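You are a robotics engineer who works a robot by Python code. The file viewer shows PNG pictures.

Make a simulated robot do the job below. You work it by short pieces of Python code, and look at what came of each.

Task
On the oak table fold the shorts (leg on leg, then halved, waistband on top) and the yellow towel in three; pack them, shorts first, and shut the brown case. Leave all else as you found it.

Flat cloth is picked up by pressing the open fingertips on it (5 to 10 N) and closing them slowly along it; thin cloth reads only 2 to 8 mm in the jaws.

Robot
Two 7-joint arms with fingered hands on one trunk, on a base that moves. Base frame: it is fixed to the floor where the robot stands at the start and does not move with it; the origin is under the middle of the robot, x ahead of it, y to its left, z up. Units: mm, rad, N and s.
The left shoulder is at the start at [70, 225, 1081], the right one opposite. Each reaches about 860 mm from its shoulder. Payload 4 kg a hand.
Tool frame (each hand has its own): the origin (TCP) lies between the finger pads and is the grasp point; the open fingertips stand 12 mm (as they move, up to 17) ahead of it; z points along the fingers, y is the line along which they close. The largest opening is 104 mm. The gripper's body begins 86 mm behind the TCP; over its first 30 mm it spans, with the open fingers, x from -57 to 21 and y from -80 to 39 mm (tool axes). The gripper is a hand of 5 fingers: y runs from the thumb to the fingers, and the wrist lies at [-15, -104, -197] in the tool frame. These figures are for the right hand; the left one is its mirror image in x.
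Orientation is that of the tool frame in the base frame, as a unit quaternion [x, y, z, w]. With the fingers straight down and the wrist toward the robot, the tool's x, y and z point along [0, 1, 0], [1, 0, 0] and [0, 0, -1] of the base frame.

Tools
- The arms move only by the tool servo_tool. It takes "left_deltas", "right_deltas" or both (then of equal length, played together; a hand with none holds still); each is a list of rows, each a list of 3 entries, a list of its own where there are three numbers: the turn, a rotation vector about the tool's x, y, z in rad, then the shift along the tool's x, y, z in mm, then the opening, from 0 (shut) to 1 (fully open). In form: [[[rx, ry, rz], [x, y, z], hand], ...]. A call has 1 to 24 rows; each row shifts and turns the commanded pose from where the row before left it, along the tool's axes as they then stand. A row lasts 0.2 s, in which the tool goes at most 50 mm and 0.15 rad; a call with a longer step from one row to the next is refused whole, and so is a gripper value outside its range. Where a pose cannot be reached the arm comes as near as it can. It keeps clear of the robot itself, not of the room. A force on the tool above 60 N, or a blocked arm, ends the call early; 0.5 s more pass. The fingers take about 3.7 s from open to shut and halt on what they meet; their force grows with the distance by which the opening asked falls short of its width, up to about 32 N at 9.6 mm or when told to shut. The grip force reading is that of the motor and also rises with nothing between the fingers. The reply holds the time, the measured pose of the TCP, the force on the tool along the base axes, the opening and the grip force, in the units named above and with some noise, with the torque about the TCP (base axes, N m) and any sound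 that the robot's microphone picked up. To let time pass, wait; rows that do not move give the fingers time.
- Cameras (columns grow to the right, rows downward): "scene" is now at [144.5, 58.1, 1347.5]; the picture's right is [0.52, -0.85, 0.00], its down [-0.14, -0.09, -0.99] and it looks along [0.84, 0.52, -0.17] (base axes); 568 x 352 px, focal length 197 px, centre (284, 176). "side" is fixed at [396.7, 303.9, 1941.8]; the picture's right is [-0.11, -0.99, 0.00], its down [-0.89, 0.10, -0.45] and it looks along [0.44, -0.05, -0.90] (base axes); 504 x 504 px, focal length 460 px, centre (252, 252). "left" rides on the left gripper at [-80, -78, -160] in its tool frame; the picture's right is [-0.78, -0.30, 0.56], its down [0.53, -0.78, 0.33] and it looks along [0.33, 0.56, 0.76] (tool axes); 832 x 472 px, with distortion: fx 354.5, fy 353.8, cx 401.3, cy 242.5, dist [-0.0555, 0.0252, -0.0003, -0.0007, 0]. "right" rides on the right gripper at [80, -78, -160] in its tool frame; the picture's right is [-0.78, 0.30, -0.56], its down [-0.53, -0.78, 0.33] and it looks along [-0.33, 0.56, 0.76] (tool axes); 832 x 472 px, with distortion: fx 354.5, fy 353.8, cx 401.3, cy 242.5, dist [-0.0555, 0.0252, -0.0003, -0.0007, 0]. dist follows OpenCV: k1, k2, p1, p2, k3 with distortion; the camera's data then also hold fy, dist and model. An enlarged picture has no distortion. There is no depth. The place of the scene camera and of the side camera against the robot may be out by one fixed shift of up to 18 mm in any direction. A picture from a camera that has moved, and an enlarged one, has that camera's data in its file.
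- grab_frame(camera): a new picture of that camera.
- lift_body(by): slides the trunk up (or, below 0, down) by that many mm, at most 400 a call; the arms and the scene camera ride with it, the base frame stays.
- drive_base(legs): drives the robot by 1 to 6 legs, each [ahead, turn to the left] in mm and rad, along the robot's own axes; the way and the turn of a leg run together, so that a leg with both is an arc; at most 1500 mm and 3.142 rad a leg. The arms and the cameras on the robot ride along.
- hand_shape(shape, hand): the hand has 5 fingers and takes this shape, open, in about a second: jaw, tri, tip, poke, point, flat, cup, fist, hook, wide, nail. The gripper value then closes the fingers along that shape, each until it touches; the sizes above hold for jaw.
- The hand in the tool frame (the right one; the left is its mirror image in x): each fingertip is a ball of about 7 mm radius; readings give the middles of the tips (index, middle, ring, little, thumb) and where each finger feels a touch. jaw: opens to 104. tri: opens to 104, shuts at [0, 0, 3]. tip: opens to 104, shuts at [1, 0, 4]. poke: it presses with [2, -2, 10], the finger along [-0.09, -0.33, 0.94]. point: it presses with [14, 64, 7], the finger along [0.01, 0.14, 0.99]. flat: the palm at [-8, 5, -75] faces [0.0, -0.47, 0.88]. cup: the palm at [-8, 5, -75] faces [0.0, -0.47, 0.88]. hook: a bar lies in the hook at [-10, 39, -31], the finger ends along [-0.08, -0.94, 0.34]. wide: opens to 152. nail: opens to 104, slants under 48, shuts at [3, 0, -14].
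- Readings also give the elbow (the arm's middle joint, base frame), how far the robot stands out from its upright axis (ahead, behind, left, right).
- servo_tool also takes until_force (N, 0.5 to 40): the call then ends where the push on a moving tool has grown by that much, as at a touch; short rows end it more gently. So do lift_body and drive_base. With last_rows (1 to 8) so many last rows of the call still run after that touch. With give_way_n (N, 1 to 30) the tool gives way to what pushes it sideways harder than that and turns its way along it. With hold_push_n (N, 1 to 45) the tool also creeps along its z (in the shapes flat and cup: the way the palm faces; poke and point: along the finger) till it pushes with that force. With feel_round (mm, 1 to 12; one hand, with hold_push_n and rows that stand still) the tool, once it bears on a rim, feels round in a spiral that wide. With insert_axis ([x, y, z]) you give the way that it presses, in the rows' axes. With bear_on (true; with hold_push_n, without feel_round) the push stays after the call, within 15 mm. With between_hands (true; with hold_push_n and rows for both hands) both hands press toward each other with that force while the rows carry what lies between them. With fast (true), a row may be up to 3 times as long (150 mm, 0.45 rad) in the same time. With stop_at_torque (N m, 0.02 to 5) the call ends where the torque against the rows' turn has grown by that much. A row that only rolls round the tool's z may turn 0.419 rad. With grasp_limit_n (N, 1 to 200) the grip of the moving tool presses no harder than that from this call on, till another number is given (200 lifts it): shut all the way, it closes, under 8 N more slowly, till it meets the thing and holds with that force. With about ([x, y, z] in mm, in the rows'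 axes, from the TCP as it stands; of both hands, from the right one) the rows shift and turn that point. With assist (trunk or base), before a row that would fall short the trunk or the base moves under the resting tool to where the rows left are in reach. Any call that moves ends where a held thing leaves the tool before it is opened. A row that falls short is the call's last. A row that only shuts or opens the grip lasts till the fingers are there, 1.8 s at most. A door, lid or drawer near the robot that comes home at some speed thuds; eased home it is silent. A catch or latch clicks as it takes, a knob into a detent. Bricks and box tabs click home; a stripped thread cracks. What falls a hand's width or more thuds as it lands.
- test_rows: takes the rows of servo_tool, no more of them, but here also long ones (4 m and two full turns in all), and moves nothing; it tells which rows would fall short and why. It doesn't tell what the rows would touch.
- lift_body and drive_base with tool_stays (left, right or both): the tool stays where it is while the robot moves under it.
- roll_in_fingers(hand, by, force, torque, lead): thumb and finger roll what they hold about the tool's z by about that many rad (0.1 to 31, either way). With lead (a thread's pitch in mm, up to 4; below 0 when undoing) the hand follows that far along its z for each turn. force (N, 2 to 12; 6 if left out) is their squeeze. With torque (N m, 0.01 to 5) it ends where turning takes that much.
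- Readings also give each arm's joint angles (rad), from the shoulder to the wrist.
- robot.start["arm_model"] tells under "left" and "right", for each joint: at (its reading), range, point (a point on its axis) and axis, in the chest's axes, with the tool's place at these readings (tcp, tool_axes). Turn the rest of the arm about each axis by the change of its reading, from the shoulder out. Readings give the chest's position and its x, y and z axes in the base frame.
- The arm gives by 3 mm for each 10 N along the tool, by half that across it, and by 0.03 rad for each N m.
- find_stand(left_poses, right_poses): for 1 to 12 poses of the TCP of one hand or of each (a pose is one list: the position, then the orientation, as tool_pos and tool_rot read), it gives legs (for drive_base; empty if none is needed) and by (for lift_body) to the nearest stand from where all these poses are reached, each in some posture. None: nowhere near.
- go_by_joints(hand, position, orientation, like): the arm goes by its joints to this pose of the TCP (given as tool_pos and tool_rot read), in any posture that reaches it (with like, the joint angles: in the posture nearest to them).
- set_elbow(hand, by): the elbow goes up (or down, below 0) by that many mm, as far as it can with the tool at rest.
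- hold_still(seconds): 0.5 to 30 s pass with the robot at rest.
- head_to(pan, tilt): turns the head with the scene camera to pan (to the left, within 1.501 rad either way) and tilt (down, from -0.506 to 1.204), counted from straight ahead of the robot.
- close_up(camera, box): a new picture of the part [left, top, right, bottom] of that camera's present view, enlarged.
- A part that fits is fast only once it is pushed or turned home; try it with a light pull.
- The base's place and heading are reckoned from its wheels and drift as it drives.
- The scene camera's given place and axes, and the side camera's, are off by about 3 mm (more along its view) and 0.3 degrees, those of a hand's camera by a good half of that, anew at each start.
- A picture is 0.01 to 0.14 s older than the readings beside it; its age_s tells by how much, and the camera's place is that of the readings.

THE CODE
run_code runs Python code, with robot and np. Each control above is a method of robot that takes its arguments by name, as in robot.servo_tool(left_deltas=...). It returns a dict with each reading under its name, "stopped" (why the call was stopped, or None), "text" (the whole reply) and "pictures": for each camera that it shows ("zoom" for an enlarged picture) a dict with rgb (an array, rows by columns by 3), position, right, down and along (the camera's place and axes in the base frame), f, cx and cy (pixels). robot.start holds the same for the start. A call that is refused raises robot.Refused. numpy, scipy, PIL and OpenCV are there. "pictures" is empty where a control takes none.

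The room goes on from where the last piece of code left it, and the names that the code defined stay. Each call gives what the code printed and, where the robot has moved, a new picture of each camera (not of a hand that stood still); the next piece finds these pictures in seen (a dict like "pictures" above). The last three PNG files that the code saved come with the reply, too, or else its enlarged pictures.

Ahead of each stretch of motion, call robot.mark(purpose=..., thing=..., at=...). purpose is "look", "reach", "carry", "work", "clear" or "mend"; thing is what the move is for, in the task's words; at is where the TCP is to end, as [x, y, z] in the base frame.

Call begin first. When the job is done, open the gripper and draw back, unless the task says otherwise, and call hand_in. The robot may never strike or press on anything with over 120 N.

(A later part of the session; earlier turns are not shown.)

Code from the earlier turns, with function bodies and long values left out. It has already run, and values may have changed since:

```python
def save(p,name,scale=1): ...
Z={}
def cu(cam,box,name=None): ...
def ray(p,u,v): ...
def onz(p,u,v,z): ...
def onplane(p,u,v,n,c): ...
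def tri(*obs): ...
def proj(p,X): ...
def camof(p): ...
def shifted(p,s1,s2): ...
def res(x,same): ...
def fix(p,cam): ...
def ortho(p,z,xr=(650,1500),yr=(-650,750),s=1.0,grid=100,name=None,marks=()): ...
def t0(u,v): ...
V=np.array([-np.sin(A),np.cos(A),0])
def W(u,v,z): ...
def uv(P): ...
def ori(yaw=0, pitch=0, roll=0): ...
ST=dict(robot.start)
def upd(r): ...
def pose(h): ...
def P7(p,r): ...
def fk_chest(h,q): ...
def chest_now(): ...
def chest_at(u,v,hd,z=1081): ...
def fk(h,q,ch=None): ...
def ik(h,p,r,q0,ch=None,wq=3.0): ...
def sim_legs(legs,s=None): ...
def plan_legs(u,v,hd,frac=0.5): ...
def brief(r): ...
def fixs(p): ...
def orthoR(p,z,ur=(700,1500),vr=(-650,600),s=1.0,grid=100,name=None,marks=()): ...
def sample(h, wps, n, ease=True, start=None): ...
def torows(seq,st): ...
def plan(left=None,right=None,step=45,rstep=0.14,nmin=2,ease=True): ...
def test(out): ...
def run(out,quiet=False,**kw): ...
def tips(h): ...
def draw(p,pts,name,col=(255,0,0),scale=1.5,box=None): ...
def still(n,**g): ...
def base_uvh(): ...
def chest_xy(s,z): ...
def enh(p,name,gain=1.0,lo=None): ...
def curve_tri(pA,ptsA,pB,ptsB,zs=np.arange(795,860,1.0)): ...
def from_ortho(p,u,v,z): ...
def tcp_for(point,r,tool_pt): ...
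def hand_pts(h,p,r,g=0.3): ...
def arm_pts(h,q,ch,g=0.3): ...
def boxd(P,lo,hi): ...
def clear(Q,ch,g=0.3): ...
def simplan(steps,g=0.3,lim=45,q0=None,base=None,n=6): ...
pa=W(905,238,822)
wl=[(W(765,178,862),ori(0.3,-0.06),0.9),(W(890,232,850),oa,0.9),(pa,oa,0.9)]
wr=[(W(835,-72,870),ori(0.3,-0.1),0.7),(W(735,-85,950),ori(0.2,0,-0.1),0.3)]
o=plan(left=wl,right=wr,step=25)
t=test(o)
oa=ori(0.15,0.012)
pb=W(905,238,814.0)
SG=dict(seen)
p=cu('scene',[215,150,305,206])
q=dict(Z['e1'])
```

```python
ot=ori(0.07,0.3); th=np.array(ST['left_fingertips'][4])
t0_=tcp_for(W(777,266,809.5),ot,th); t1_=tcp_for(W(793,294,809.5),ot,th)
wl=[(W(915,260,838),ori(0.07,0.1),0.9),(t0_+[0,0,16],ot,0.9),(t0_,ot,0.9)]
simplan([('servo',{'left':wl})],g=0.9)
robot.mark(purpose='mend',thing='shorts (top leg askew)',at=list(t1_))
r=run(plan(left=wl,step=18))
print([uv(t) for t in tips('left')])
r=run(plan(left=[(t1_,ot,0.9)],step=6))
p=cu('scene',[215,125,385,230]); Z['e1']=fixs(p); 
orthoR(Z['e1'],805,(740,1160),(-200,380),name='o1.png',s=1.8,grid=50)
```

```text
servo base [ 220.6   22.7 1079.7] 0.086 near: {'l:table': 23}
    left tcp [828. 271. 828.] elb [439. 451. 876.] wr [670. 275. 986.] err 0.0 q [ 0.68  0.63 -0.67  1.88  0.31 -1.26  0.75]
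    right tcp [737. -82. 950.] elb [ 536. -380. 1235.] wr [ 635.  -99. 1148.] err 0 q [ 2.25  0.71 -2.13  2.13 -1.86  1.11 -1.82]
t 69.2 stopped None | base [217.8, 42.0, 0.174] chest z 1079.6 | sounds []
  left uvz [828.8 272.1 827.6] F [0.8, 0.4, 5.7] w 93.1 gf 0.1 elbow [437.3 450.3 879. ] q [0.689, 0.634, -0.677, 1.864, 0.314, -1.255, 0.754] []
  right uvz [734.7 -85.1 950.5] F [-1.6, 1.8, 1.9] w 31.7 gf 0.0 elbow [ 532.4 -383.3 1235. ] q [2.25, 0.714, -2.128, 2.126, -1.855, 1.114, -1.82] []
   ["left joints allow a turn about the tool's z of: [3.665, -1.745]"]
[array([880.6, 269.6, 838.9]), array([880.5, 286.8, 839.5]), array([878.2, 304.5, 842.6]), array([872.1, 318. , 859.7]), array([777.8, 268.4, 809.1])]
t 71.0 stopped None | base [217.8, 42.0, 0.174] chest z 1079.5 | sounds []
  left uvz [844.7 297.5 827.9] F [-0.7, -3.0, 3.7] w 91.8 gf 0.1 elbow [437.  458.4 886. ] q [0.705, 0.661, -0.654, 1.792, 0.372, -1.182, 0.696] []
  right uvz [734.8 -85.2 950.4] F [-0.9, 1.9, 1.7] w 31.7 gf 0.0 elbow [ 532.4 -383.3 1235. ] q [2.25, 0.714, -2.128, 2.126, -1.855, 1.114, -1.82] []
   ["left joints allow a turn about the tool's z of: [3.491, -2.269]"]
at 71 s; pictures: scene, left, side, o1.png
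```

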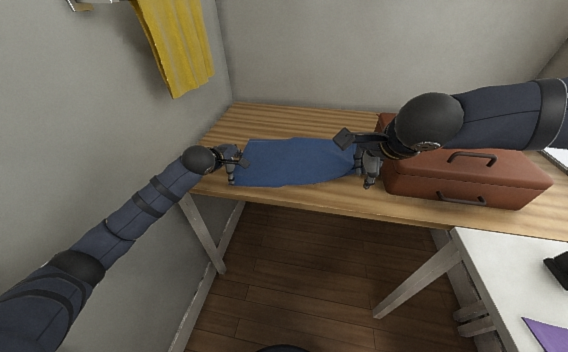

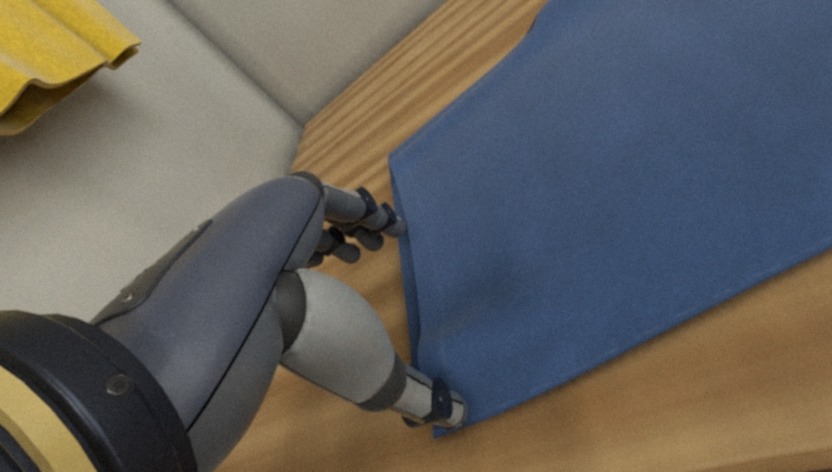

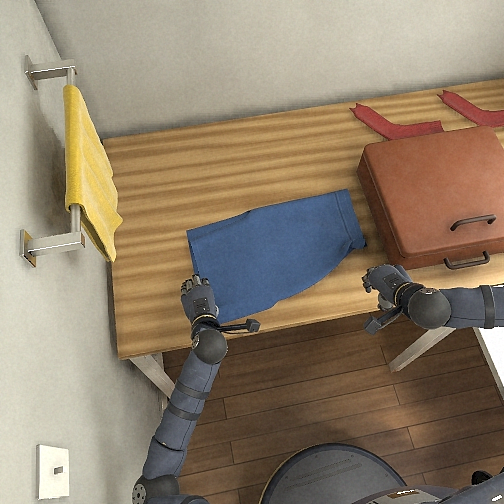

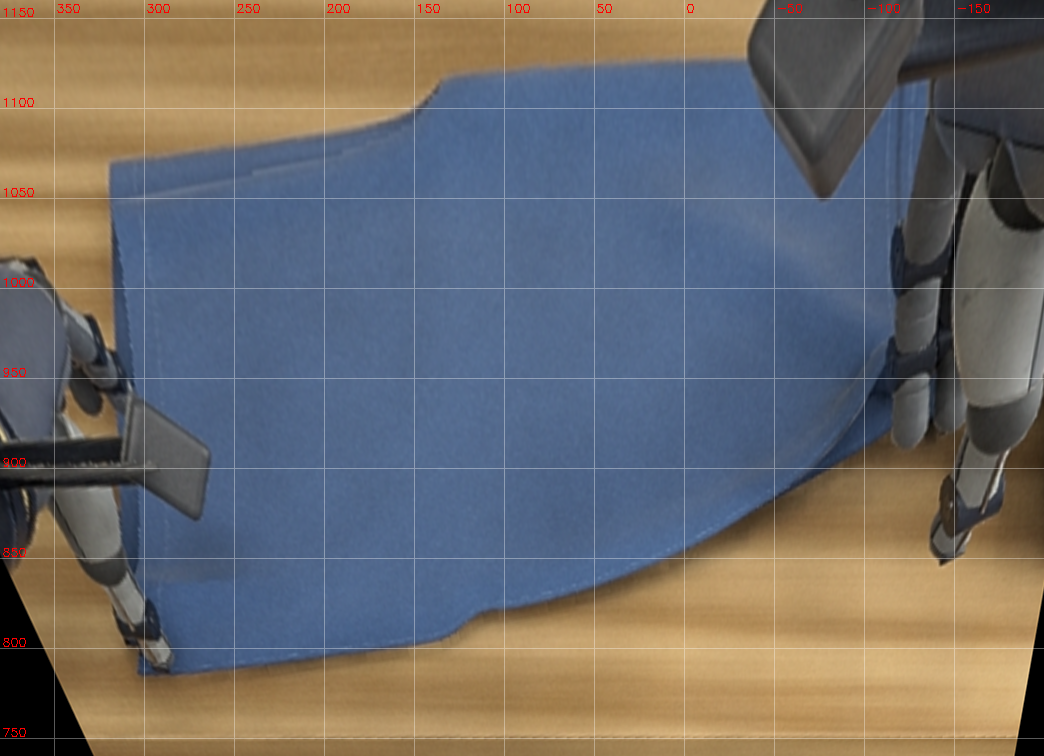

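```python
oF=ori(-0.5,0,0); oN=ori(0.0,0,-0.22)
F0=W(1108,-143,813); N0=W(948,-146,813)
preL=[(W(845,285,860),ori(0.03,0.2),0.8),(W(850,110,905),ori(-0.15,0.05),0.3)]
for legs,turn in (([255,-0.17],0.3),([240,-0.2],0.33)):
    simplan([('servo',{'left':preL}),('drive',legs,''),
     ('servo',{'left':[(F0+[0,0,50],oF,0),(F0,oF,0)],'right':[(N0+[0,12,70],oN,0),(N0,oN,0)]}),
     ('servo',{'left':[(W(1103,-20,955),ori(-0.45,0.05),0)],'right':[(W(940,-15,955),ori(0.05,0.05,-0.15),0)]}),
     ('drive',[0,turn],''),
     ('servo',{'left':[(W(1090,290,832),ori(-0.2,0,0),0)],'right':[(W(931,287,832),ori(0.4,0,-0.1),0)]})])
    print()
```

```text
servo base [ 220.6   22.7 1079.5] 0.086 near: {'l:wall': 42}
    left tcp [850. 110. 905.] elb [558. 342. 942.] wr [ 739.  142. 1097.] err 0.0 q [ 1.09  0.24 -0.82  1.57  0.56 -1.58  0.62]
    right tcp [738. -82. 950.] elb [ 536. -380. 1235.] wr [ 635.  -99. 1148.] err 0 q [ 2.25  0.71 -2.13  2.13 -1.86  1.11 -1.82]
drive base [ 475.3   23.  1079.5] -0.084 near: {'r:case': 23}
    left tcp [1110.    2.  905.] elb [862. 280. 942.] wr [1007.   53. 1097.] err 0 q [ 1.09  0.24 -0.82  1.57  0.56 -1.58  0.62]
    right tcp [ 967. -168.  950.] elb [ 718. -427. 1235.] wr [ 863. -167. 1148.] err 0 q [ 2.25  0.71 -2.13  2.13 -1.86  1.11 -1.82]
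servo base [ 475.3   23.  1079.5] -0.084 near: {'l:case': 27, 'r:case': 9, 'l:table': 29, 'r:table': 28, 'arms': 20}
    left tcp [1108. -143.  813.] elb [854. 170. 938.] wr [1024.  -80. 1010.] err 0.0 q [ 1.09 -0.09 -0.97  1.11  0.51 -1.29  0.52]
    right tcp [ 948. -146.  813.] elb [ 794. -369. 1185.] wr [ 844. -118. 1009.] err 0.0 q [ 1.97  0.48 -2.27  2.16 -2.25  1.2  -1.41]
servo base [ 475.3   23.  1079.5] -0.084 near: {'r:case': 30, 'arms': 34}
    left tcp [1103.  -20.  955.] elb [875. 264. 972.] wr [1007.   43. 1147.] err 0.0 q [ 1.19  0.19 -0.79  1.53  0.67 -1.61  0.51]
    right tcp [940. -15. 955.] elb [ 790. -294. 1259.] wr [ 825.   -6. 1147.] err 0.0 q [ 2.18  0.25 -1.92  2.05 -1.83  1.32 -1.48]
drive base [ 475.3   23.  1079.5] 0.216 near: {'arms': 34}
    left tcp [1088.  167.  955.] elb [786. 371. 972.] wr [ 977.  199. 1147.] err 0 q [ 1.19  0.19 -0.79  1.53  0.67 -1.61  0.51]
    right tcp [930. 124. 955.] elb [ 869. -186. 1259.] wr [ 818.   99. 1147.] err 0 q [ 2.18  0.25 -1.92  2.05 -1.83  1.32 -1.48]
servo base [ 475.3   23.  1079.5] 0.216 near: {'l:towel': 38, 'arms': -20}
    left tcp [1090.  290.  832.] elb [722. 436. 918.] wr [ 991.  325. 1029.] err 0.0 q [ 0.97  0.43 -0.74  1.47  0.77 -1.35  0.23]
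    right tcp [931. 287. 832.] elb [ 874.  -29. 1159.] wr [ 833.  251. 1030.] err 0.0 q [ 1.85 -0.22 -2.01  1.49 -1.94  1.18 -1.49]

servo base [ 220.6   22.7 1079.5] 0.086 near: {'l:wall': 42}
    left tcp [850. 110. 905.] elb [558. 342. 942.] wr [ 739.  142. 1097.] err 0.0 q [ 1.09  0.24 -0.82  1.57  0.56 -1.58  0.62]
    right tcp [738. -82. 950.] elb [ 536. -380. 1235.] wr [ 635.  -99. 1148.] err 0 q [ 2.25  0.71 -2.13  2.13 -1.86  1.11 -1.82]
drive base [ 460.2   19.3 1079.5] -0.114 near: {'r:case': 17}
    left tcp [1094.  -20.  905.] elb [854. 265. 942.] wr [ 992.   33. 1097.] err 0 q [ 1.09  0.24 -0.82  1.57  0.56 -1.58  0.62]
    right tcp [ 946. -186.  950.] elb [ 689. -438. 1235.] wr [ 842. -182. 1148.] err 0 q [ 2.25  0.71 -2.13  2.13 -1.86  1.11 -1.82]
servo base [ 460.2   19.3 1079.5] -0.114 near: {'l:case': 27, 'r:case': 9, 'l:table': 29, 'r:table': 28, 'arms': 16}
    left tcp [1108. -143.  813.] elb [847. 166. 940.] wr [1024.  -80. 1010.] err 0.0 q [ 1.1  -0.06 -0.94  1.09  0.52 -1.27  0.5 ]
    right tcp [ 948. -146.  813.] elb [ 778. -366. 1184.] wr [ 844. -118. 1009.] err 0.0 q [ 1.96  0.42 -2.25  2.08 -2.22  1.17 -1.45]
servo base [ 460.2   19.3 1079.5] -0.114 near: {'r:case': 30, 'arms': 32}
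    left tcp [1103.  -20.  955.] elb [867. 260. 974.] wr [1007.   43. 1147.] err 0.0 q [ 1.19  0.23 -0.77  1.5   0.68 -1.6   0.49]
    right tcp [940. -15. 955.] elb [ 772. -292. 1256.] wr [ 825.   -6. 1147.] err 0.0 q [ 2.16  0.21 -1.92  1.97 -1.83  1.29 -1.53]
drive base [ 460.2   19.3 1079.5] 0.216 near: {'arms': 34}
    left tcp [1081.  190.  955.] elb [767. 379. 974.] wr [ 970.  219. 1147.] err 0 q [ 1.19  0.23 -0.77  1.5   0.68 -1.6   0.49]
    right tcp [925. 142. 955.] elb [ 856. -174. 1256.] wr [ 814.  114. 1147.] err 0 q [ 2.16  0.21 -1.92  1.97 -1.83  1.29 -1.53]
servo base [ 460.2   19.3 1079.5] 0.216 near: {'l:towel': 40, 'arms': -26}
    left tcp [1090.  290.  832.] elb [716. 426. 924.] wr [ 991.  325. 1029.] err 0.0 q [ 1.    0.4  -0.74  1.39  0.77 -1.32  0.2 ]
    right tcp [931. 287. 832.] elb [ 860.  -32. 1155.] wr [ 833.  251. 1030.] err 0.0 q [ 1.84 -0.22 -2.01  1.44 -1.93  1.16 -1.54]
at 71 s; pictures: none, as the robot has not moved
```

```python
legs=[255,-0.17]
for eL,eR in((ori(-0.4,0,0),ori(0.15,0.15,-0.1)),(ori(-0.35,0,0.15),ori(0.15,0.2,-0.15))):
    simplan([('servo',{'left':preL}),('drive',legs,''),
     ('servo',{'left':[(F0,oF,0)],'right':[(N0,oN,0)]}),
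     ('servo',{'left':[(W(1103,-20,955),ori(-0.45,0.05),0)],'right':[(W(940,-15,955),ori(0.05,0.05,-0.15),0)]}),
     ('drive',[0,0.33],''),
     ('servo',{'left':[(W(1090,290,832),eL,0)],'right':[(W(931,287,832),eR,0)]})],n=3)
robot.mark(purpose='reach',thing='shorts (waistband)',at=list(F0))
o=plan(left=preL,step=30); t=test(o)
r=run(o)
r=brief(robot.drive_base(legs=[legs]))
```

```text
servo base [ 220.6   22.7 1079.5] 0.086 near: {}
    left tcp [850. 110. 905.] elb [558. 341. 942.] wr [ 739.  142. 1097.] err 0.0 q [ 1.09  0.24 -0.81  1.57  0.56 -1.58  0.61]
    right tcp [738. -82. 950.] elb [ 536. -380. 1235.] wr [ 635.  -99. 1148.] err 0 q [ 2.25  0.71 -2.13  2.13 -1.86  1.11 -1.82]
drive base [ 475.3   23.  1079.5] -0.084 near: {'r:case': 23}
    left tcp [1110.    2.  905.] elb [862. 280. 942.] wr [1007.   53. 1097.] err 0 q [ 1.09  0.24 -0.81  1.57  0.56 -1.58  0.61]
    right tcp [ 967. -168.  950.] elb [ 718. -427. 1235.] wr [ 863. -167. 1148.] err 0 q [ 2.25  0.71 -2.13  2.13 -1.86  1.11 -1.82]
servo base [ 475.3   23.  1079.5] -0.084 near: {'l:case': 27, 'r:case': -5, 'l:table': 29, 'r:table': 28, 'arms': 21}
    left tcp [1108. -143.  813.] elb [853. 170. 937.] wr [1024.  -80. 1010.] err 0.0 q [ 1.09 -0.09 -0.96  1.11  0.5  -1.29  0.52]
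    right tcp [ 948. -146.  813.] elb [ 794. -374. 1178.] wr [ 844. -118. 1009.] err 0.0 q [ 1.95  0.5  -2.24  2.16 -2.26  1.23 -1.43]
servo base [ 475.3   23.  1079.5] -0.084 near: {'arms': 34}
    left tcp [1103.  -20.  955.] elb [875. 263. 971.] wr [1007.   43. 1147.] err 0.0 q [ 1.19  0.19 -0.78  1.53  0.66 -1.62  0.51]
    right tcp [940. -15. 955.] elb [ 794. -297. 1252.] wr [ 825.   -6. 1147.] err 0.0 q [ 2.15  0.26 -1.9   2.05 -1.85  1.34 -1.49]
drive base [ 475.3   23.  1079.5] 0.246 near: {'arms': 34}
    left tcp [1083.  186.  955.] elb [776. 379. 971.] wr [ 972.  214. 1147.] err 0 q [ 1.19  0.19 -0.78  1.53  0.66 -1.62  0.51]
    right tcp [927. 138. 955.] elb [ 880. -176. 1252.] wr [ 816.  109. 1147.] err 0 q [ 2.15  0.26 -1.9   2.05 -1.85  1.34 -1.49]
servo base [ 475.3   23.  1079.5] 0.246 near: {'l:towel': 30, 'r:table': 42, 'arms': -34}
    left tcp [1090.  290.  832.] elb [721. 433. 923.] wr [1000.  344. 1029.] err 0.0 q [ 0.99  0.39 -0.72  1.37  0.9  -1.32 -0.04]
    right tcp [931. 287. 832.] elb [ 864.    3. 1154.] wr [ 799.  272. 1012.] err 0.0 q [ 1.84 -0.29 -2.04  1.49 -2.01  1.4  -1.17]
servo base [ 220.6   22.7 1079.5] 0.086 near: {}
    left tcp [850. 110. 905.] elb [558. 341. 942.] wr [ 739.  142. 1097.] err 0.0 q [ 1.09  0.24 -0.81  1.57  0.56 -1.58  0.61]
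    right tcp [738. -82. 950.] elb [ 536. -380. 1235.] wr [ 635.  -99. 1148.] err 0 q [ 2.25  0.71 -2.13  2.13 -1.86  1.11 -1.82]
drive base [ 475.3   23.  1079.5] -0.084 near: {'r:case': 23}
    left tcp [1110.    2.  905.] elb [862. 280. 942.] wr [1007.   53. 1097.] err 0 q [ 1.09  0.24 -0.81  1.57  0.56 -1.58  0.61]
    right tcp [ 967. -168.  950.] elb [ 718. -427. 1235.] wr [ 863. -167. 1148.] err 0 q [ 2.25  0.71 -2.13  2.13 -1.86  1.11 -1.82]
servo base [ 475.3   23.  1079.5] -0.084 near: {'l:case': 27, 'r:case': -5, 'l:table': 29, 'r:table': 28, 'arms': 21}
    left tcp [1108. -143.  813.] elb [853. 170. 937.] wr [1024.  -80. 1010.] err 0.0 q [ 1.09 -0.09 -0.96  1.11  0.5  -1.29  0.52]
    right tcp [ 948. -146.  813.] elb [ 794. -374. 1178.] wr [ 844. -118. 1009.] err 0.0 q [ 1.95  0.5  -2.24  2.16 -2.26  1.23 -1.43]
servo base [ 475.3   23.  1079.5] -0.084 near: {'arms': 34}
    left tcp [1103.  -20.  955.] elb [875. 263. 971.] wr [1007.   43. 1147.] err 0.0 q [ 1.19  0.19 -0.78  1.53  0.66 -1.62  0.51]
    right tcp [940. -15. 955.] elb [ 794. -297. 1252.] wr [ 825.   -6. 1147.] err 0.0 q [ 2.15  0.26 -1.9   2.05 -1.85  1.34 -1.49]
drive base [ 475.3   23.  1079.5] 0.246 near: {'arms': 34}
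    left tcp [1083.  186.  955.] elb [776. 379. 971.] wr [ 972.  214. 1147.] err 0 q [ 1.19  0.19 -0.78  1.53  0.66 -1.62  0.51]
    right tcp [927. 138. 955.] elb [ 880. -176. 1252.] wr [ 816.  109. 1147.] err 0 q [ 2.15  0.26 -1.9   2.05 -1.85  1.34 -1.49]
servo base [ 475.3   23.  1079.5] 0.246 near: {'l:towel': 41, 'r:table': 40, 'arms': -51}
    left tcp [1090.  290.  832.] elb [721. 436. 926.] wr [ 987.  312. 1029.] err 0.0 q [ 1.01  0.4  -0.82  1.46  0.75 -1.32  0.08]
    right tcp [931. 287. 832.] elb [ 855.   16. 1154.] wr [ 789.  280. 1005.] err 0.0 q [ 1.85 -0.34 -2.06  1.47 -2.01  1.45 -1.17]
TEST 12 rows: every row is in reach
left fingertips at the last pose, as now bent (base frame): [[889.0, 175.0, 901.0], [891.0, 192.0, 901.0], [892.0, 209.0, 905.0], [892.0, 224.0, 923.0], [783.0, 188.0, 897.0]]
t 73.9 stopped None | base [217.8, 42.0, 0.174] chest z 1080.2 | sounds []
  left uvz [849.2 110.5 902.6] F [0.7, 1.8, 1.1] w 30.1 gf 0.2 elbow [555.2 341.5 943. ] q [1.089, 0.246, -0.822, 1.566, 0.562, -1.566, 0.607] []
  right uvz [735.  -84.8 950.2] F [-1.8, 1.9, 1.8] w 31.7 gf 0.1 elbow [ 532.5 -382.3 1235. ] q [2.25, 0.714, -2.129, 2.128, -1.857, 1.114, -1.82] []
   ["left joints allow a turn about the tool's z of: [1.92, -1.92]"]
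t 76.1 stopped None | base [471.2, 63.0, -0.003] chest z 1080.2 | sounds []
  left uvz [1111.9   -0.7  901.9] F [-0.6, -0.3, 1.3] w 29.8 gf 0.1 elbow [861.8 278.3 942. ] q [1.089, 0.246, -0.822, 1.567, 0.562, -1.564, 0.609] []
  right uvz [ 965.6 -172.7  949. ] F [0.0, 0.9, 1.6] w 31.7 gf 0.1 elbow [ 713.9 -430.4 1235. ] q [2.248, 0.714, -2.129, 2.128, -1.859, 1.114, -1.817] []
at 76 s; pictures: scene, right, left, side
```

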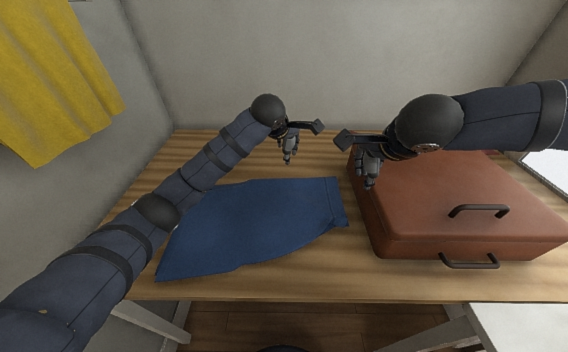

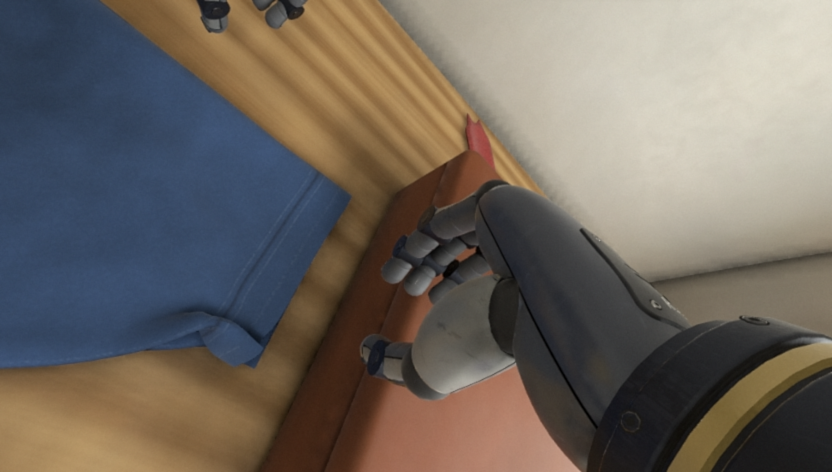

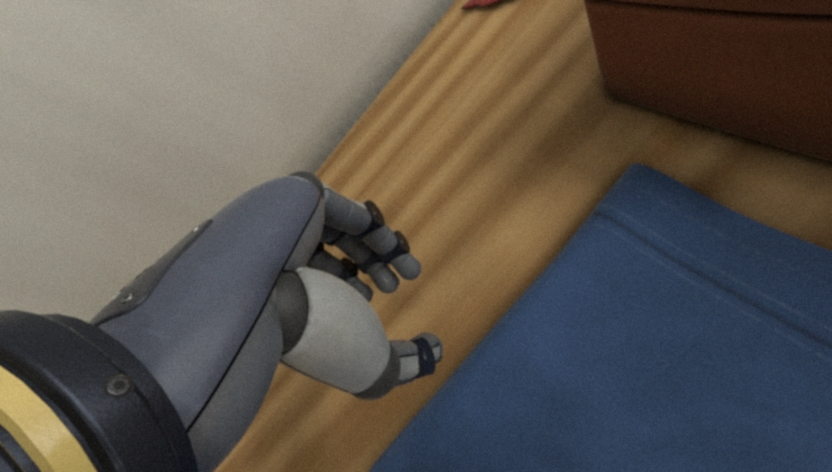

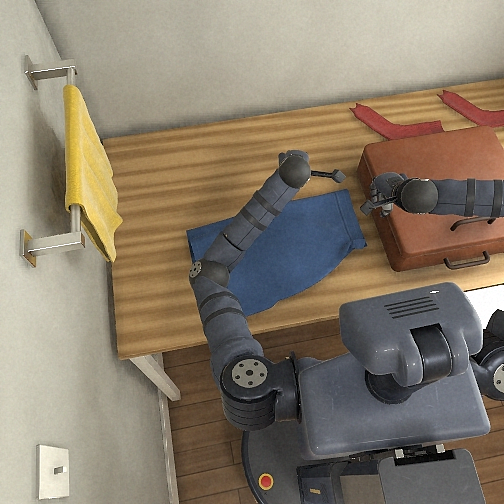

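```python
SH=dict(seen)
X,e=tri((SH['left'],638,164),(SH['right'],352,196)); print('F corner',uv(X),e)
orthoR(SH['right'],804,(880,1160),(-230,20),name='o1.png',s=3,grid=20)
print('case wall',[uv(onz(SH['right'],u,v,800)) for u,v in((258,468),(320,345),(385,215))],[uv(onz(SH['left'],u,v,800)) for u,v in((612,98),(720,130),(825,162))])
def worst(Q,ch,g=0.3):
    PL=arm_pts('left',Q['left'],ch,g); PR=arm_pts('right',Q['right'],ch,g)
    return min((np.linalg.norm(a-b)-ra-rb,i,j) for i,(a,ra) in enumerate(PL) for j,(b,rb) in enumerate(PR))
b=base_uvh(); print(b)
qL=np.array([1.19,0.19,-0.78,1.53,0.66,-1.62,0.51]); qR=np.array([2.15,0.26,-1.9,2.05,-1.85,1.34,-1.49])
rows=[]
for turn in (0.25,0.33):
  ch=chest_at(b[0],b[1],b[2]+turn,1080)
  Ls={};Rs={}
  for y in(-0.7,-0.45,-0.2):
    for ro in(-0.25,0,0.25):
        Ls[(y,ro)]=ik('left',W(1090,290,832),ori(y,0,ro),qL,ch)
  for y in(0.1,0.4,0.7):
    for pi in (0,0.25):
      for ro in(-0.1,0.1,0.3):
        Rs[(y,pi,ro)]=ik('right',W(931,287,832),ori(y,pi,ro),qR,ch)
  for a,la in Ls.items():
    for c,rc in Rs.items():
        if la[1]+rc[1]<1:
            Q={'left':la[0],'right':rc[0]}; w=worst(Q,ch); cl=clear({'left':la[0]},ch)
            rows.append((round(min(w[0],cl['l:towel'],cl['l:wall']),0),turn,a,c,np.round(w,0),round(cl['l:towel']),round(cl['l:wall'])))
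rows.sort(key=lambda x:-x[0])
for x in rows[:14]: print(x)
```

```text
F corner [1103.9 -155.9  827.9] [0.3, 0.3]
case wall [array([ 869., -204.,  800.]), array([ 970.7, -206. ,  800. ]), array([1135.5, -208.4,  800. ])] [array([1169.2, -210.4,  800. ]), array([1090.6, -210.8,  800. ]), array([1038.8, -209.2,  800. ])]
(np.float64(474.9), np.float64(21.3), -0.091)
(np.float64(40.0), 0.33, (-0.2, 0), (0.4, 0.25, 0.3), array([49., 28., 16.]), 40, 71)
(np.float64(40.0), 0.33, (-0.2, 0), (0.7, 0.25, 0.1), array([42.,  9.,  7.]), 40, 71)
(np.float64(40.0), 0.33, (-0.2, 0), (0.7, 0.25, 0.3), array([43.,  9.,  7.]), 40, 71)
(np.float64(39.0), 0.33, (-0.2, 0), (0.7, 0.25, -0.1), array([39., 27., 16.]), 40, 71)
(np.float64(37.0), 0.25, (-0.2, 0), (0.4, 0.25, 0.3), array([53.,  9.,  6.]), 37, 61)
(np.float64(37.0), 0.25, (-0.2, 0), (0.7, 0.25, -0.1), array([43., 29., 12.]), 37, 61)
(np.float64(37.0), 0.25, (-0.2, 0), (0.7, 0.25, 0.1), array([42.,  9.,  7.]), 37, 61)
(np.float64(37.0), 0.25, (-0.2, 0), (0.7, 0.25, 0.3), array([43.,  9.,  7.]), 37, 61)
(np.float64(32.0), 0.25, (-0.2, 0.25), (0.4, 0.25, 0.3), array([32., 28., 16.]), 53, 62)
(np.float64(31.0), 0.25, (-0.2, 0), (0.4, 0.25, 0.1), array([31., 28., 16.]), 37, 61)
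(np.float64(31.0), 0.25, (-0.2, 0.25), (0.7, 0.25, 0.1), array([31., 30., 12.]), 53, 62)
(np.float64(30.0), 0.25, (-0.2, 0), (0.7, 0, 0.1), array([30., 16., 13.]), 37, 61)
(np.float64(30.0), 0.33, (-0.2, 0.25), (0.7, 0.25, 0.1), array([30., 30., 12.]), 57, 72)
(np.float64(29.0), 0.25, (-0.2, 0), (0.4, 0, 0.3), array([29., 29., 16.]), 37, 61)
at 76 s; pictures: o1.png
```

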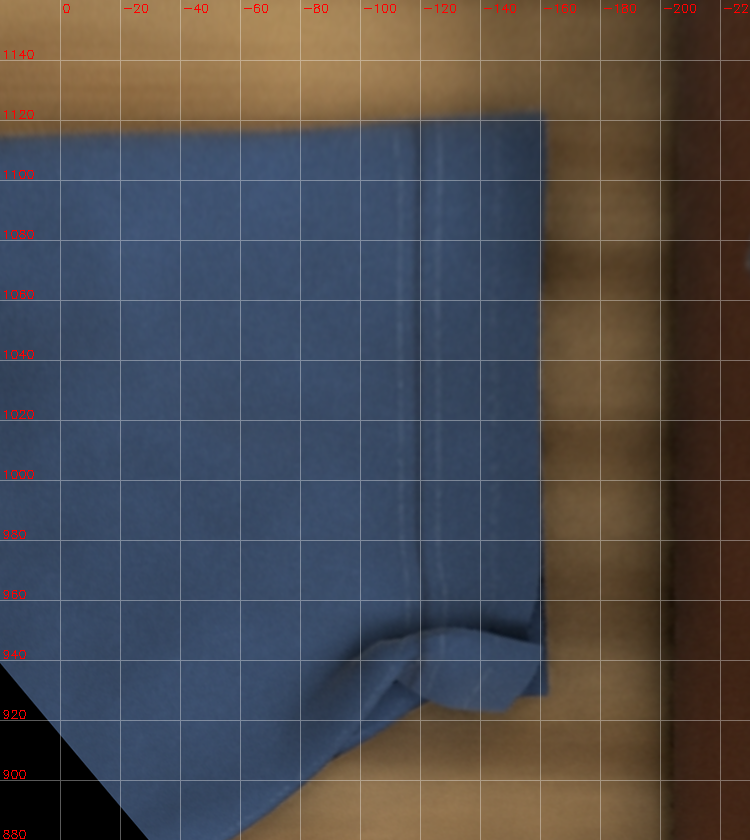

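```python
oF=ori(-0.42,0,0); oN=ori(0.0,0,-0.2)
F0=W(1101,-138,813); N0=W(944,-147,813)
wl=[(F0+[0,0,62]+12*V,oF,0.36),(F0+[0,0,28],oF,0.36)]; wr=[(N0+[0,0,95]+12*V,oN,0.38),(N0+[0,0,26],oN,0.38)]
simplan([('servo',{'left':wl,'right':wr}),('servo',{'left':[(F0,oF,0)],'right':[(N0,oN,0)]})],g=0.38)
robot.mark(purpose='reach',thing='shorts (waistband)',at=list(F0))
o=plan(left=wl,right=wr,step=20); t=test(o)
if 'every row is in reach' in t['text']: r=run(o)
for h in('left','right'): print(h,[uv(t) for t in tips(h)])
```

```text
servo base [ 474.9   21.3 1080.2] -0.091 near: {'l:case': 32, 'r:case': 7, 'arms': 22}
    left tcp [1101. -138.  841.] elb [859. 172. 945.] wr [1012.  -82. 1038.] err 0.0 q [ 1.11 -0.07 -0.96  1.2   0.48 -1.4   0.63]
    right tcp [ 944. -147.  839.] elb [ 781. -379. 1201.] wr [ 840. -122. 1035.] err 0.0 q [ 2.03  0.5  -2.24  2.19 -2.19  1.2  -1.44]
servo base [ 474.9   21.3 1080.2] -0.091 near: {'l:case': 31, 'r:case': 7, 'l:table': 29, 'r:table': 28, 'arms': 36}
    left tcp [1101. -138.  813.] elb [853. 174. 932.] wr [1012.  -82. 1010.] err 0.0 q [ 1.07 -0.07 -0.98  1.18  0.46 -1.34  0.63]
    right tcp [ 944. -147.  813.] elb [ 791. -375. 1184.] wr [ 840. -122. 1009.] err 0.0 q [ 1.97  0.49 -2.27  2.17 -2.26  1.19 -1.4 ]
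TEST 13 rows: every row is in reach
left fingertips at the last pose, as now bent (base frame): [[1127.0, -54.0, 838.0], [1134.0, -38.0, 838.0], [1139.0, -22.0, 842.0], [1146.0, -8.0, 854.0], [1086.0, -33.0, 839.0]]
right fingertips at the last pose, as now bent (base frame): [[974.0, -56.0, 834.0], [976.0, -73.0, 839.0], [979.0, -88.0, 845.0], [981.0, -101.0, 860.0], [929.0, -66.0, 837.0]]
t 79.0 stopped None | base [471.1, 63.0, -0.003] chest z 1081.0 | sounds []
  left uvz [1100.3 -138.3  841.7] F [-1.2, -0.7, 2.4] w 35.0 gf 0.0 elbow [867.5 183.5 963. ] q [1.176, -0.033, -1.073, 1.196, 0.578, -1.354, 0.702] []
  right uvz [ 943.5 -146.8  839.1] F [0.2, 0.7, 0.1] w 39.8 gf 0.0 elbow [ 779.8 -378.  1202. ] q [2.033, 0.501, -2.244, 2.189, -2.194, 1.192, -1.431] []
   ["left joints allow a turn about the tool's z of: [1.222, -0.873]", "right joints allow a turn about the tool's z of: [1.222, -0.873]"]
left [array([1120.1, -153.5,  838. ]), array([1128.8, -138.8,  838. ]), array([1135.4, -122.2,  841.1]), array([1142.5, -109.5,  853.3]), array([1076.6, -128.3,  838.1])]
right [array([ 970.8, -141.8,  833.5]), array([ 970.3, -158.8,  838.9]), array([ 970.5, -173.7,  844.3]), array([ 973. , -186.6,  860. ]), array([ 915.4, -149.1,  836.6])]
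at 79 s; pictures: scene, right, left, side
```

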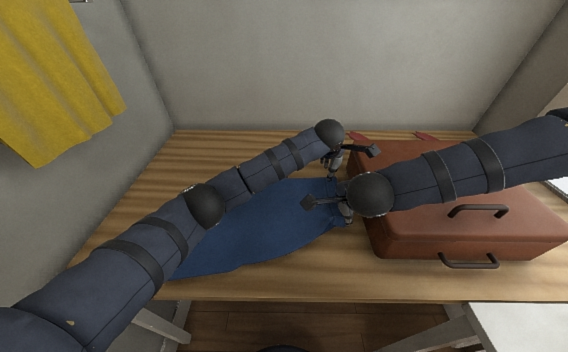

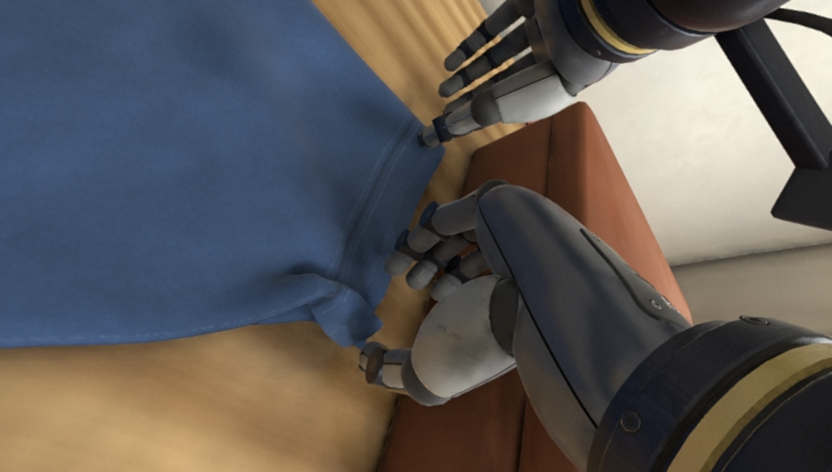

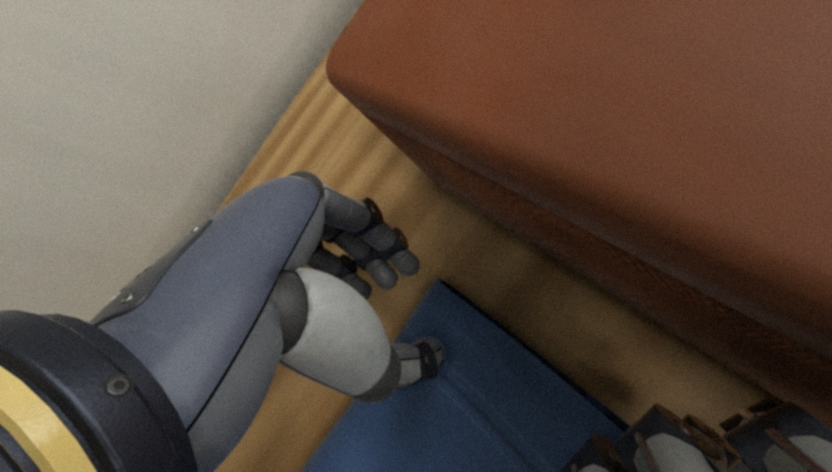

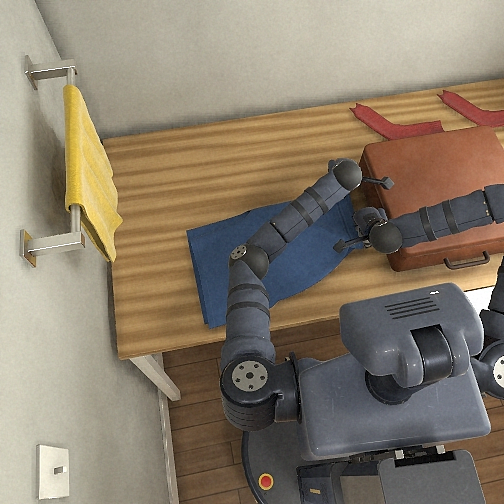

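```python
SI=dict(seen)
for h in('left','right'):
    T=tips(h); T2=T.copy(); T2[:,2]=803
    draw(SI[h],T2,h+'.png',scale=3,box=(280,200,560,440))
X,e=tri((SH['left'],638,164),(SH['right'],352,196),(SI['left'],440,280),(SI['right'],444,153)); print('F corner',uv(X),e)
X,e=tri((SH['left'],638,164),(SI['left'],440,280)); print('F corner',uv(X),e)
```

```text
F corner [1108.2 -159.4  819. ] [0.9, 2.5, 1.2, 3.1]
F corner [1106.5 -158.8  822.6] [0.3, 0.3]
at 79 s; pictures: left.png, right.png
```

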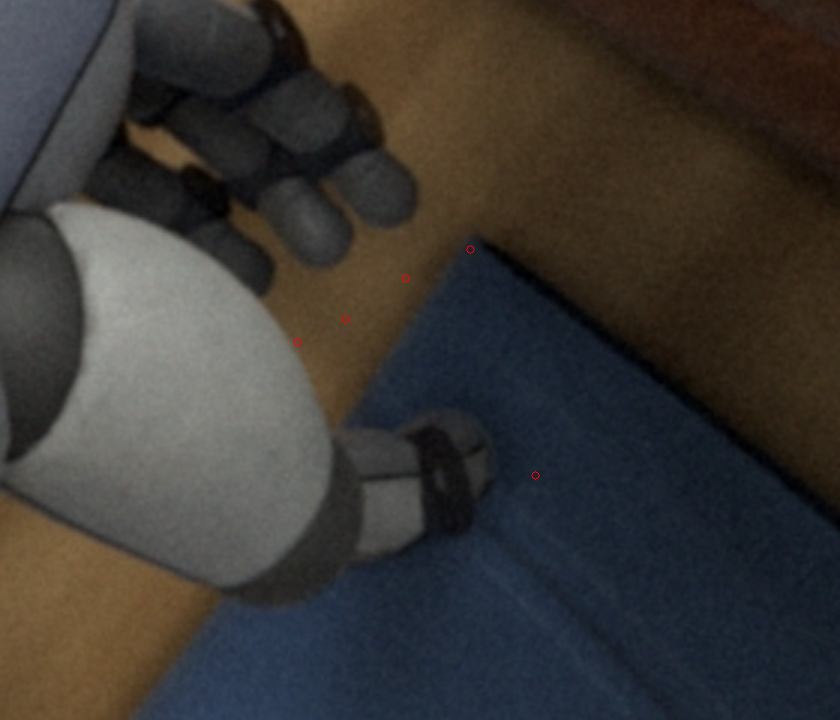

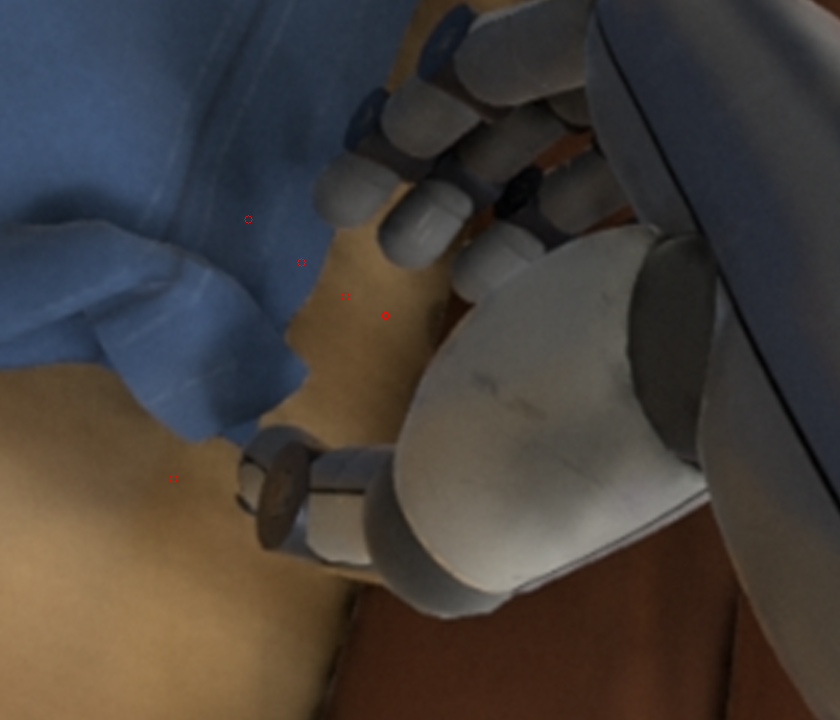

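```python
robot.mark(purpose='reach',thing='shorts (waistband)',at=list(F0))
r=run(plan(left=[(W(1100,-137,816),oF,0.36)],right=[(W(947,-146,817),oN,0.38)],step=10),quiet=True)
robot.mark(purpose='work',thing='shorts (waistband)',at=list(F0))
gs=[0.37]*5+list(np.linspace(0.33,0,10))+[0,0]
o={h:[[[0,0,0],[0,0,0],float(g)] for g in gs] for h in('left','right')}
r=run(o,hold_push_n=7)
print(ST['left_fingertips'],ST['right_fingertips'])
```

```text
t 86.1 stopped None | base [471.1, 63.0, -0.003] chest z 1080.9 | sounds []
  left uvz [1097.5 -138.   812.6] F [-3.9, -1.6, 6.2] w 1.1 gf 31.9 elbow [861.7 186.  948. ] q [1.127, -0.026, -1.091, 1.185, 0.553, -1.3, 0.7] []
  right uvz [ 947.9 -145.4  817.1] F [2.8, 2.5, 5.7] w 4.6 gf 31.7 elbow [ 790.6 -381.  1173. ] q [1.929, 0.51, -2.21, 2.154, -2.262, 1.229, -1.442] []
   ["left joints allow a turn about the tool's z of: [1.222, -0.873]", "right joints allow a turn about the tool's z of: [1.047, -0.873]"]
[[-6.3, 7.4, 3.6], [12.0, 8.3, 3.1], [28.2, 2.6, 1.0], [43.4, 5.1, -12.7], [1.6, -1.3, -0.4]] [[7.0, 10.6, 2.9], [-13.2, 6.1, 1.3], [-27.1, 6.4, -0.1], [-42.3, 7.9, -12.6], [-4.3, 18.7, -9.1]]
at 86 s; pictures: scene, right, left, side
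```

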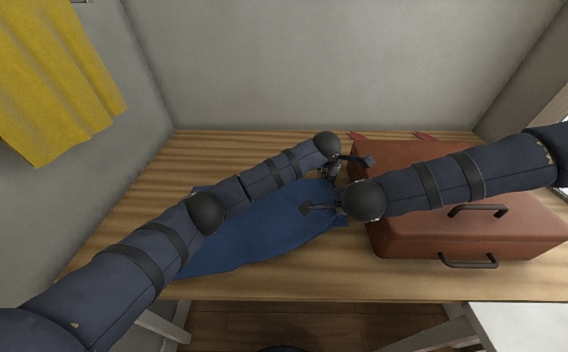

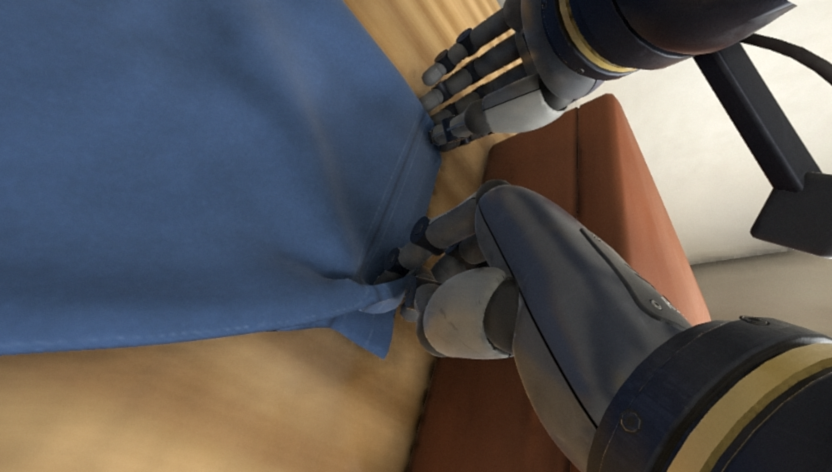

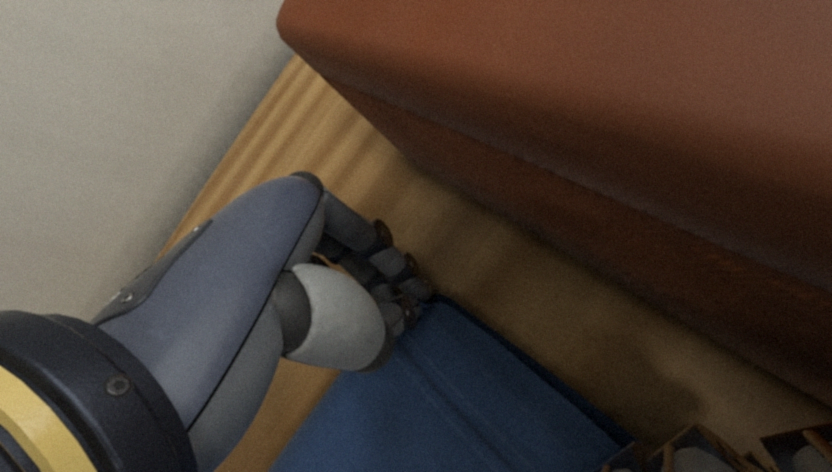

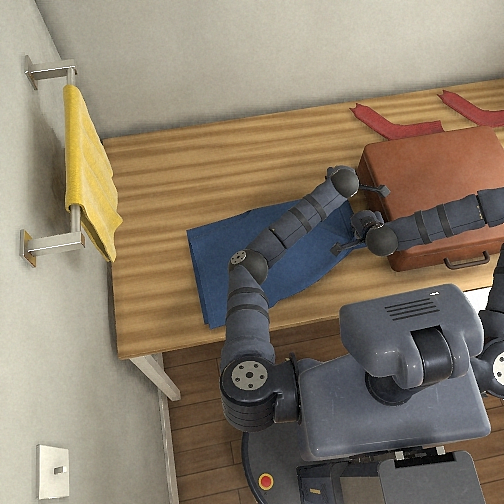

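```python
p=cu('right',[290,220,490,380]); enh(p,'c2.png'); Z['c2']=p
p=cu('left',[340,230,520,380]); enh(p,'c3.png')
p=cu('right',[360,60,520,190]); enh(p,'c1.png')
print([uv(t) for t in tips('right')], r['text'])
```

```text
[array([ 958.5, -139.1,  812.9]), array([ 954. , -158.6,  818.5]), array([ 954.2, -171.9,  822.7]), array([ 955.7, -184.3,  838. ]), array([ 966.5, -147.8,  827. ])] time: 86.1
left_tool_pos: [1105.4, -41.0, 812.6]
left_tool_rot: [0.816, 0.578, -0.002, 0.002]
left_contact_force: [-3.9, -1.6, 6.2]
left_mean force: [-1.47, -0.46, 6.22]
left_wrist_torque: [-0.02, 0.23, -0.03]
left_grip_width: 1.1
left_grasp_force: 31.9
left_shape: jaw
left_fingertips: [[-6.3, 7.4, 3.6], [12.0, 8.3, 3.1], [28.2, 2.6, 1.0], [43.4, 5.1, -12.7], [1.6, -1.3, -0.4]]
left_joint angles: [1.127, -0.026, -1.091, 1.185, 0.553, -1.3, 0.7]
left_elbow: [842.0, 261.0, 948.0]
right_tool_pos: [957.0, -61.5, 817.1]
right_tool_rot: [0.672, 0.733, -0.066, 0.076]
right_contact_force: [2.8, 2.5, 5.7]
right_mean force: [1.28, 1.22, 6.42]
right_wrist_torque: [0.15, -0.26, 0.11]
right_grip_width: 4.6
right_grasp_force: 31.7
right_shape: jaw
right_fingertips: [[7.0, 10.6, 2.9], [-13.2, 6.1, 1.3], [-27.1, 6.4, -0.1], [-42.3, 7.9, -12.6], [-4.3, 18.7, -9.1]]
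right_joint angles: [1.929, 0.51, -2.21, 2.154, -2.262, 1.229, -1.442]
right_elbow: [821.0, -310.0, 1173.0]
left joints allow a turn about the tool's z of: [1.222, -0.873]
right joints allow a turn about the tool's z of: [1.047, -0.873]
trunk travel left (down, up): [-575.0, 365.0]
robot x, y, heading: [471.1, 63.0, -0.003]
stands out: [690.0, 270.0, 310.0, 450.0]
chest position: [469.1, 62.8, 1080.9]
chest axes: [[1.0, -0.002, 0.001], [0.002, 1.0, -0.0002], [-0.001, 0.0002, 1.0]]
head pan, tilt: [0.098, 0.752]
at 86 s; pictures: c2.png, c3.png, c1.png
```

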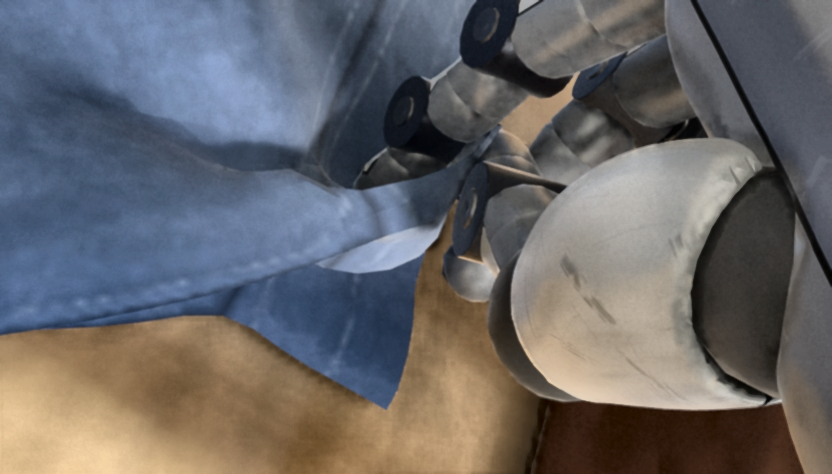

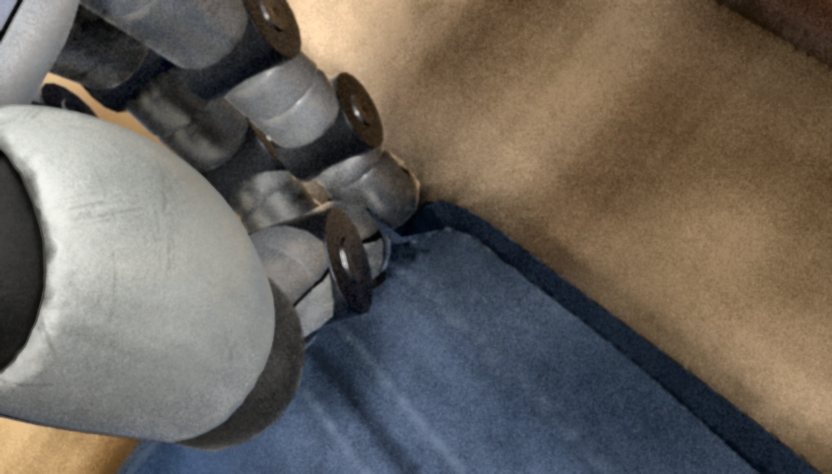

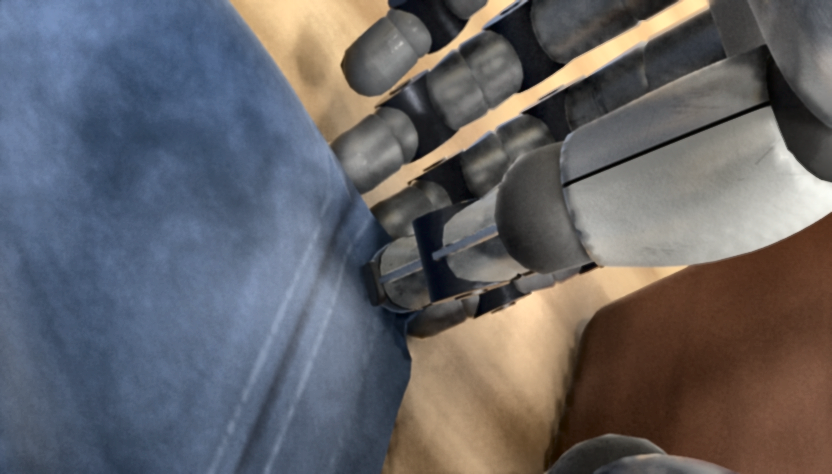

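```python
robot.mark(purpose='mend',thing='shorts (waistband)',at=list(W(958,-140,815)))
oN=ori(0.0,0.09,-0.1)
p0,r0=pose('right')
o=plan(right=[(p0+[0,0,5],r0,0.2),(W(955,-141,830),oN,0.36),(W(959,-139,826),oN,0.36)],step=5,nmin=9)
r=run(o)
print([uv(t) for t in tips('right')])
T=tips('right'); T[:,2]=803
g=robot.grab_frame(camera='right')['pictures']['right']; draw(g,T,'right.png',scale=3,box=(280,200,560,440))
```

```text
t 88.5 stopped None | base [471.2, 63.0, -0.003] chest z 1080.9 | sounds []
  left uvz [1099.  -137.3  812.7] F [-0.9, -0.9, 5.9] w 0.6 gf 32.0 elbow [861.7 186.  948. ] q [1.127, -0.024, -1.091, 1.185, 0.553, -1.3, 0.698] []
  right uvz [ 956.6 -140.7  823. ] F [-0.5, 1.6, 2.8] w 36.6 gf 0.1 elbow [ 779.8 -401.1 1164. ] q [1.909, 0.581, -2.199, 2.189, -2.389, 1.18, -1.375] []
   ["right joints allow a turn about the tool's z of: [1.222, -0.873]"]
[array([ 981.7, -134.8,  820.5]), array([ 982.8, -152.2,  822.8]), array([ 982.5, -168.8,  827.5]), array([ 982.4, -181.5,  841.8]), array([ 930.1, -141.2,  818.2])]
at 88 s; pictures: scene, right, side, right.png
```

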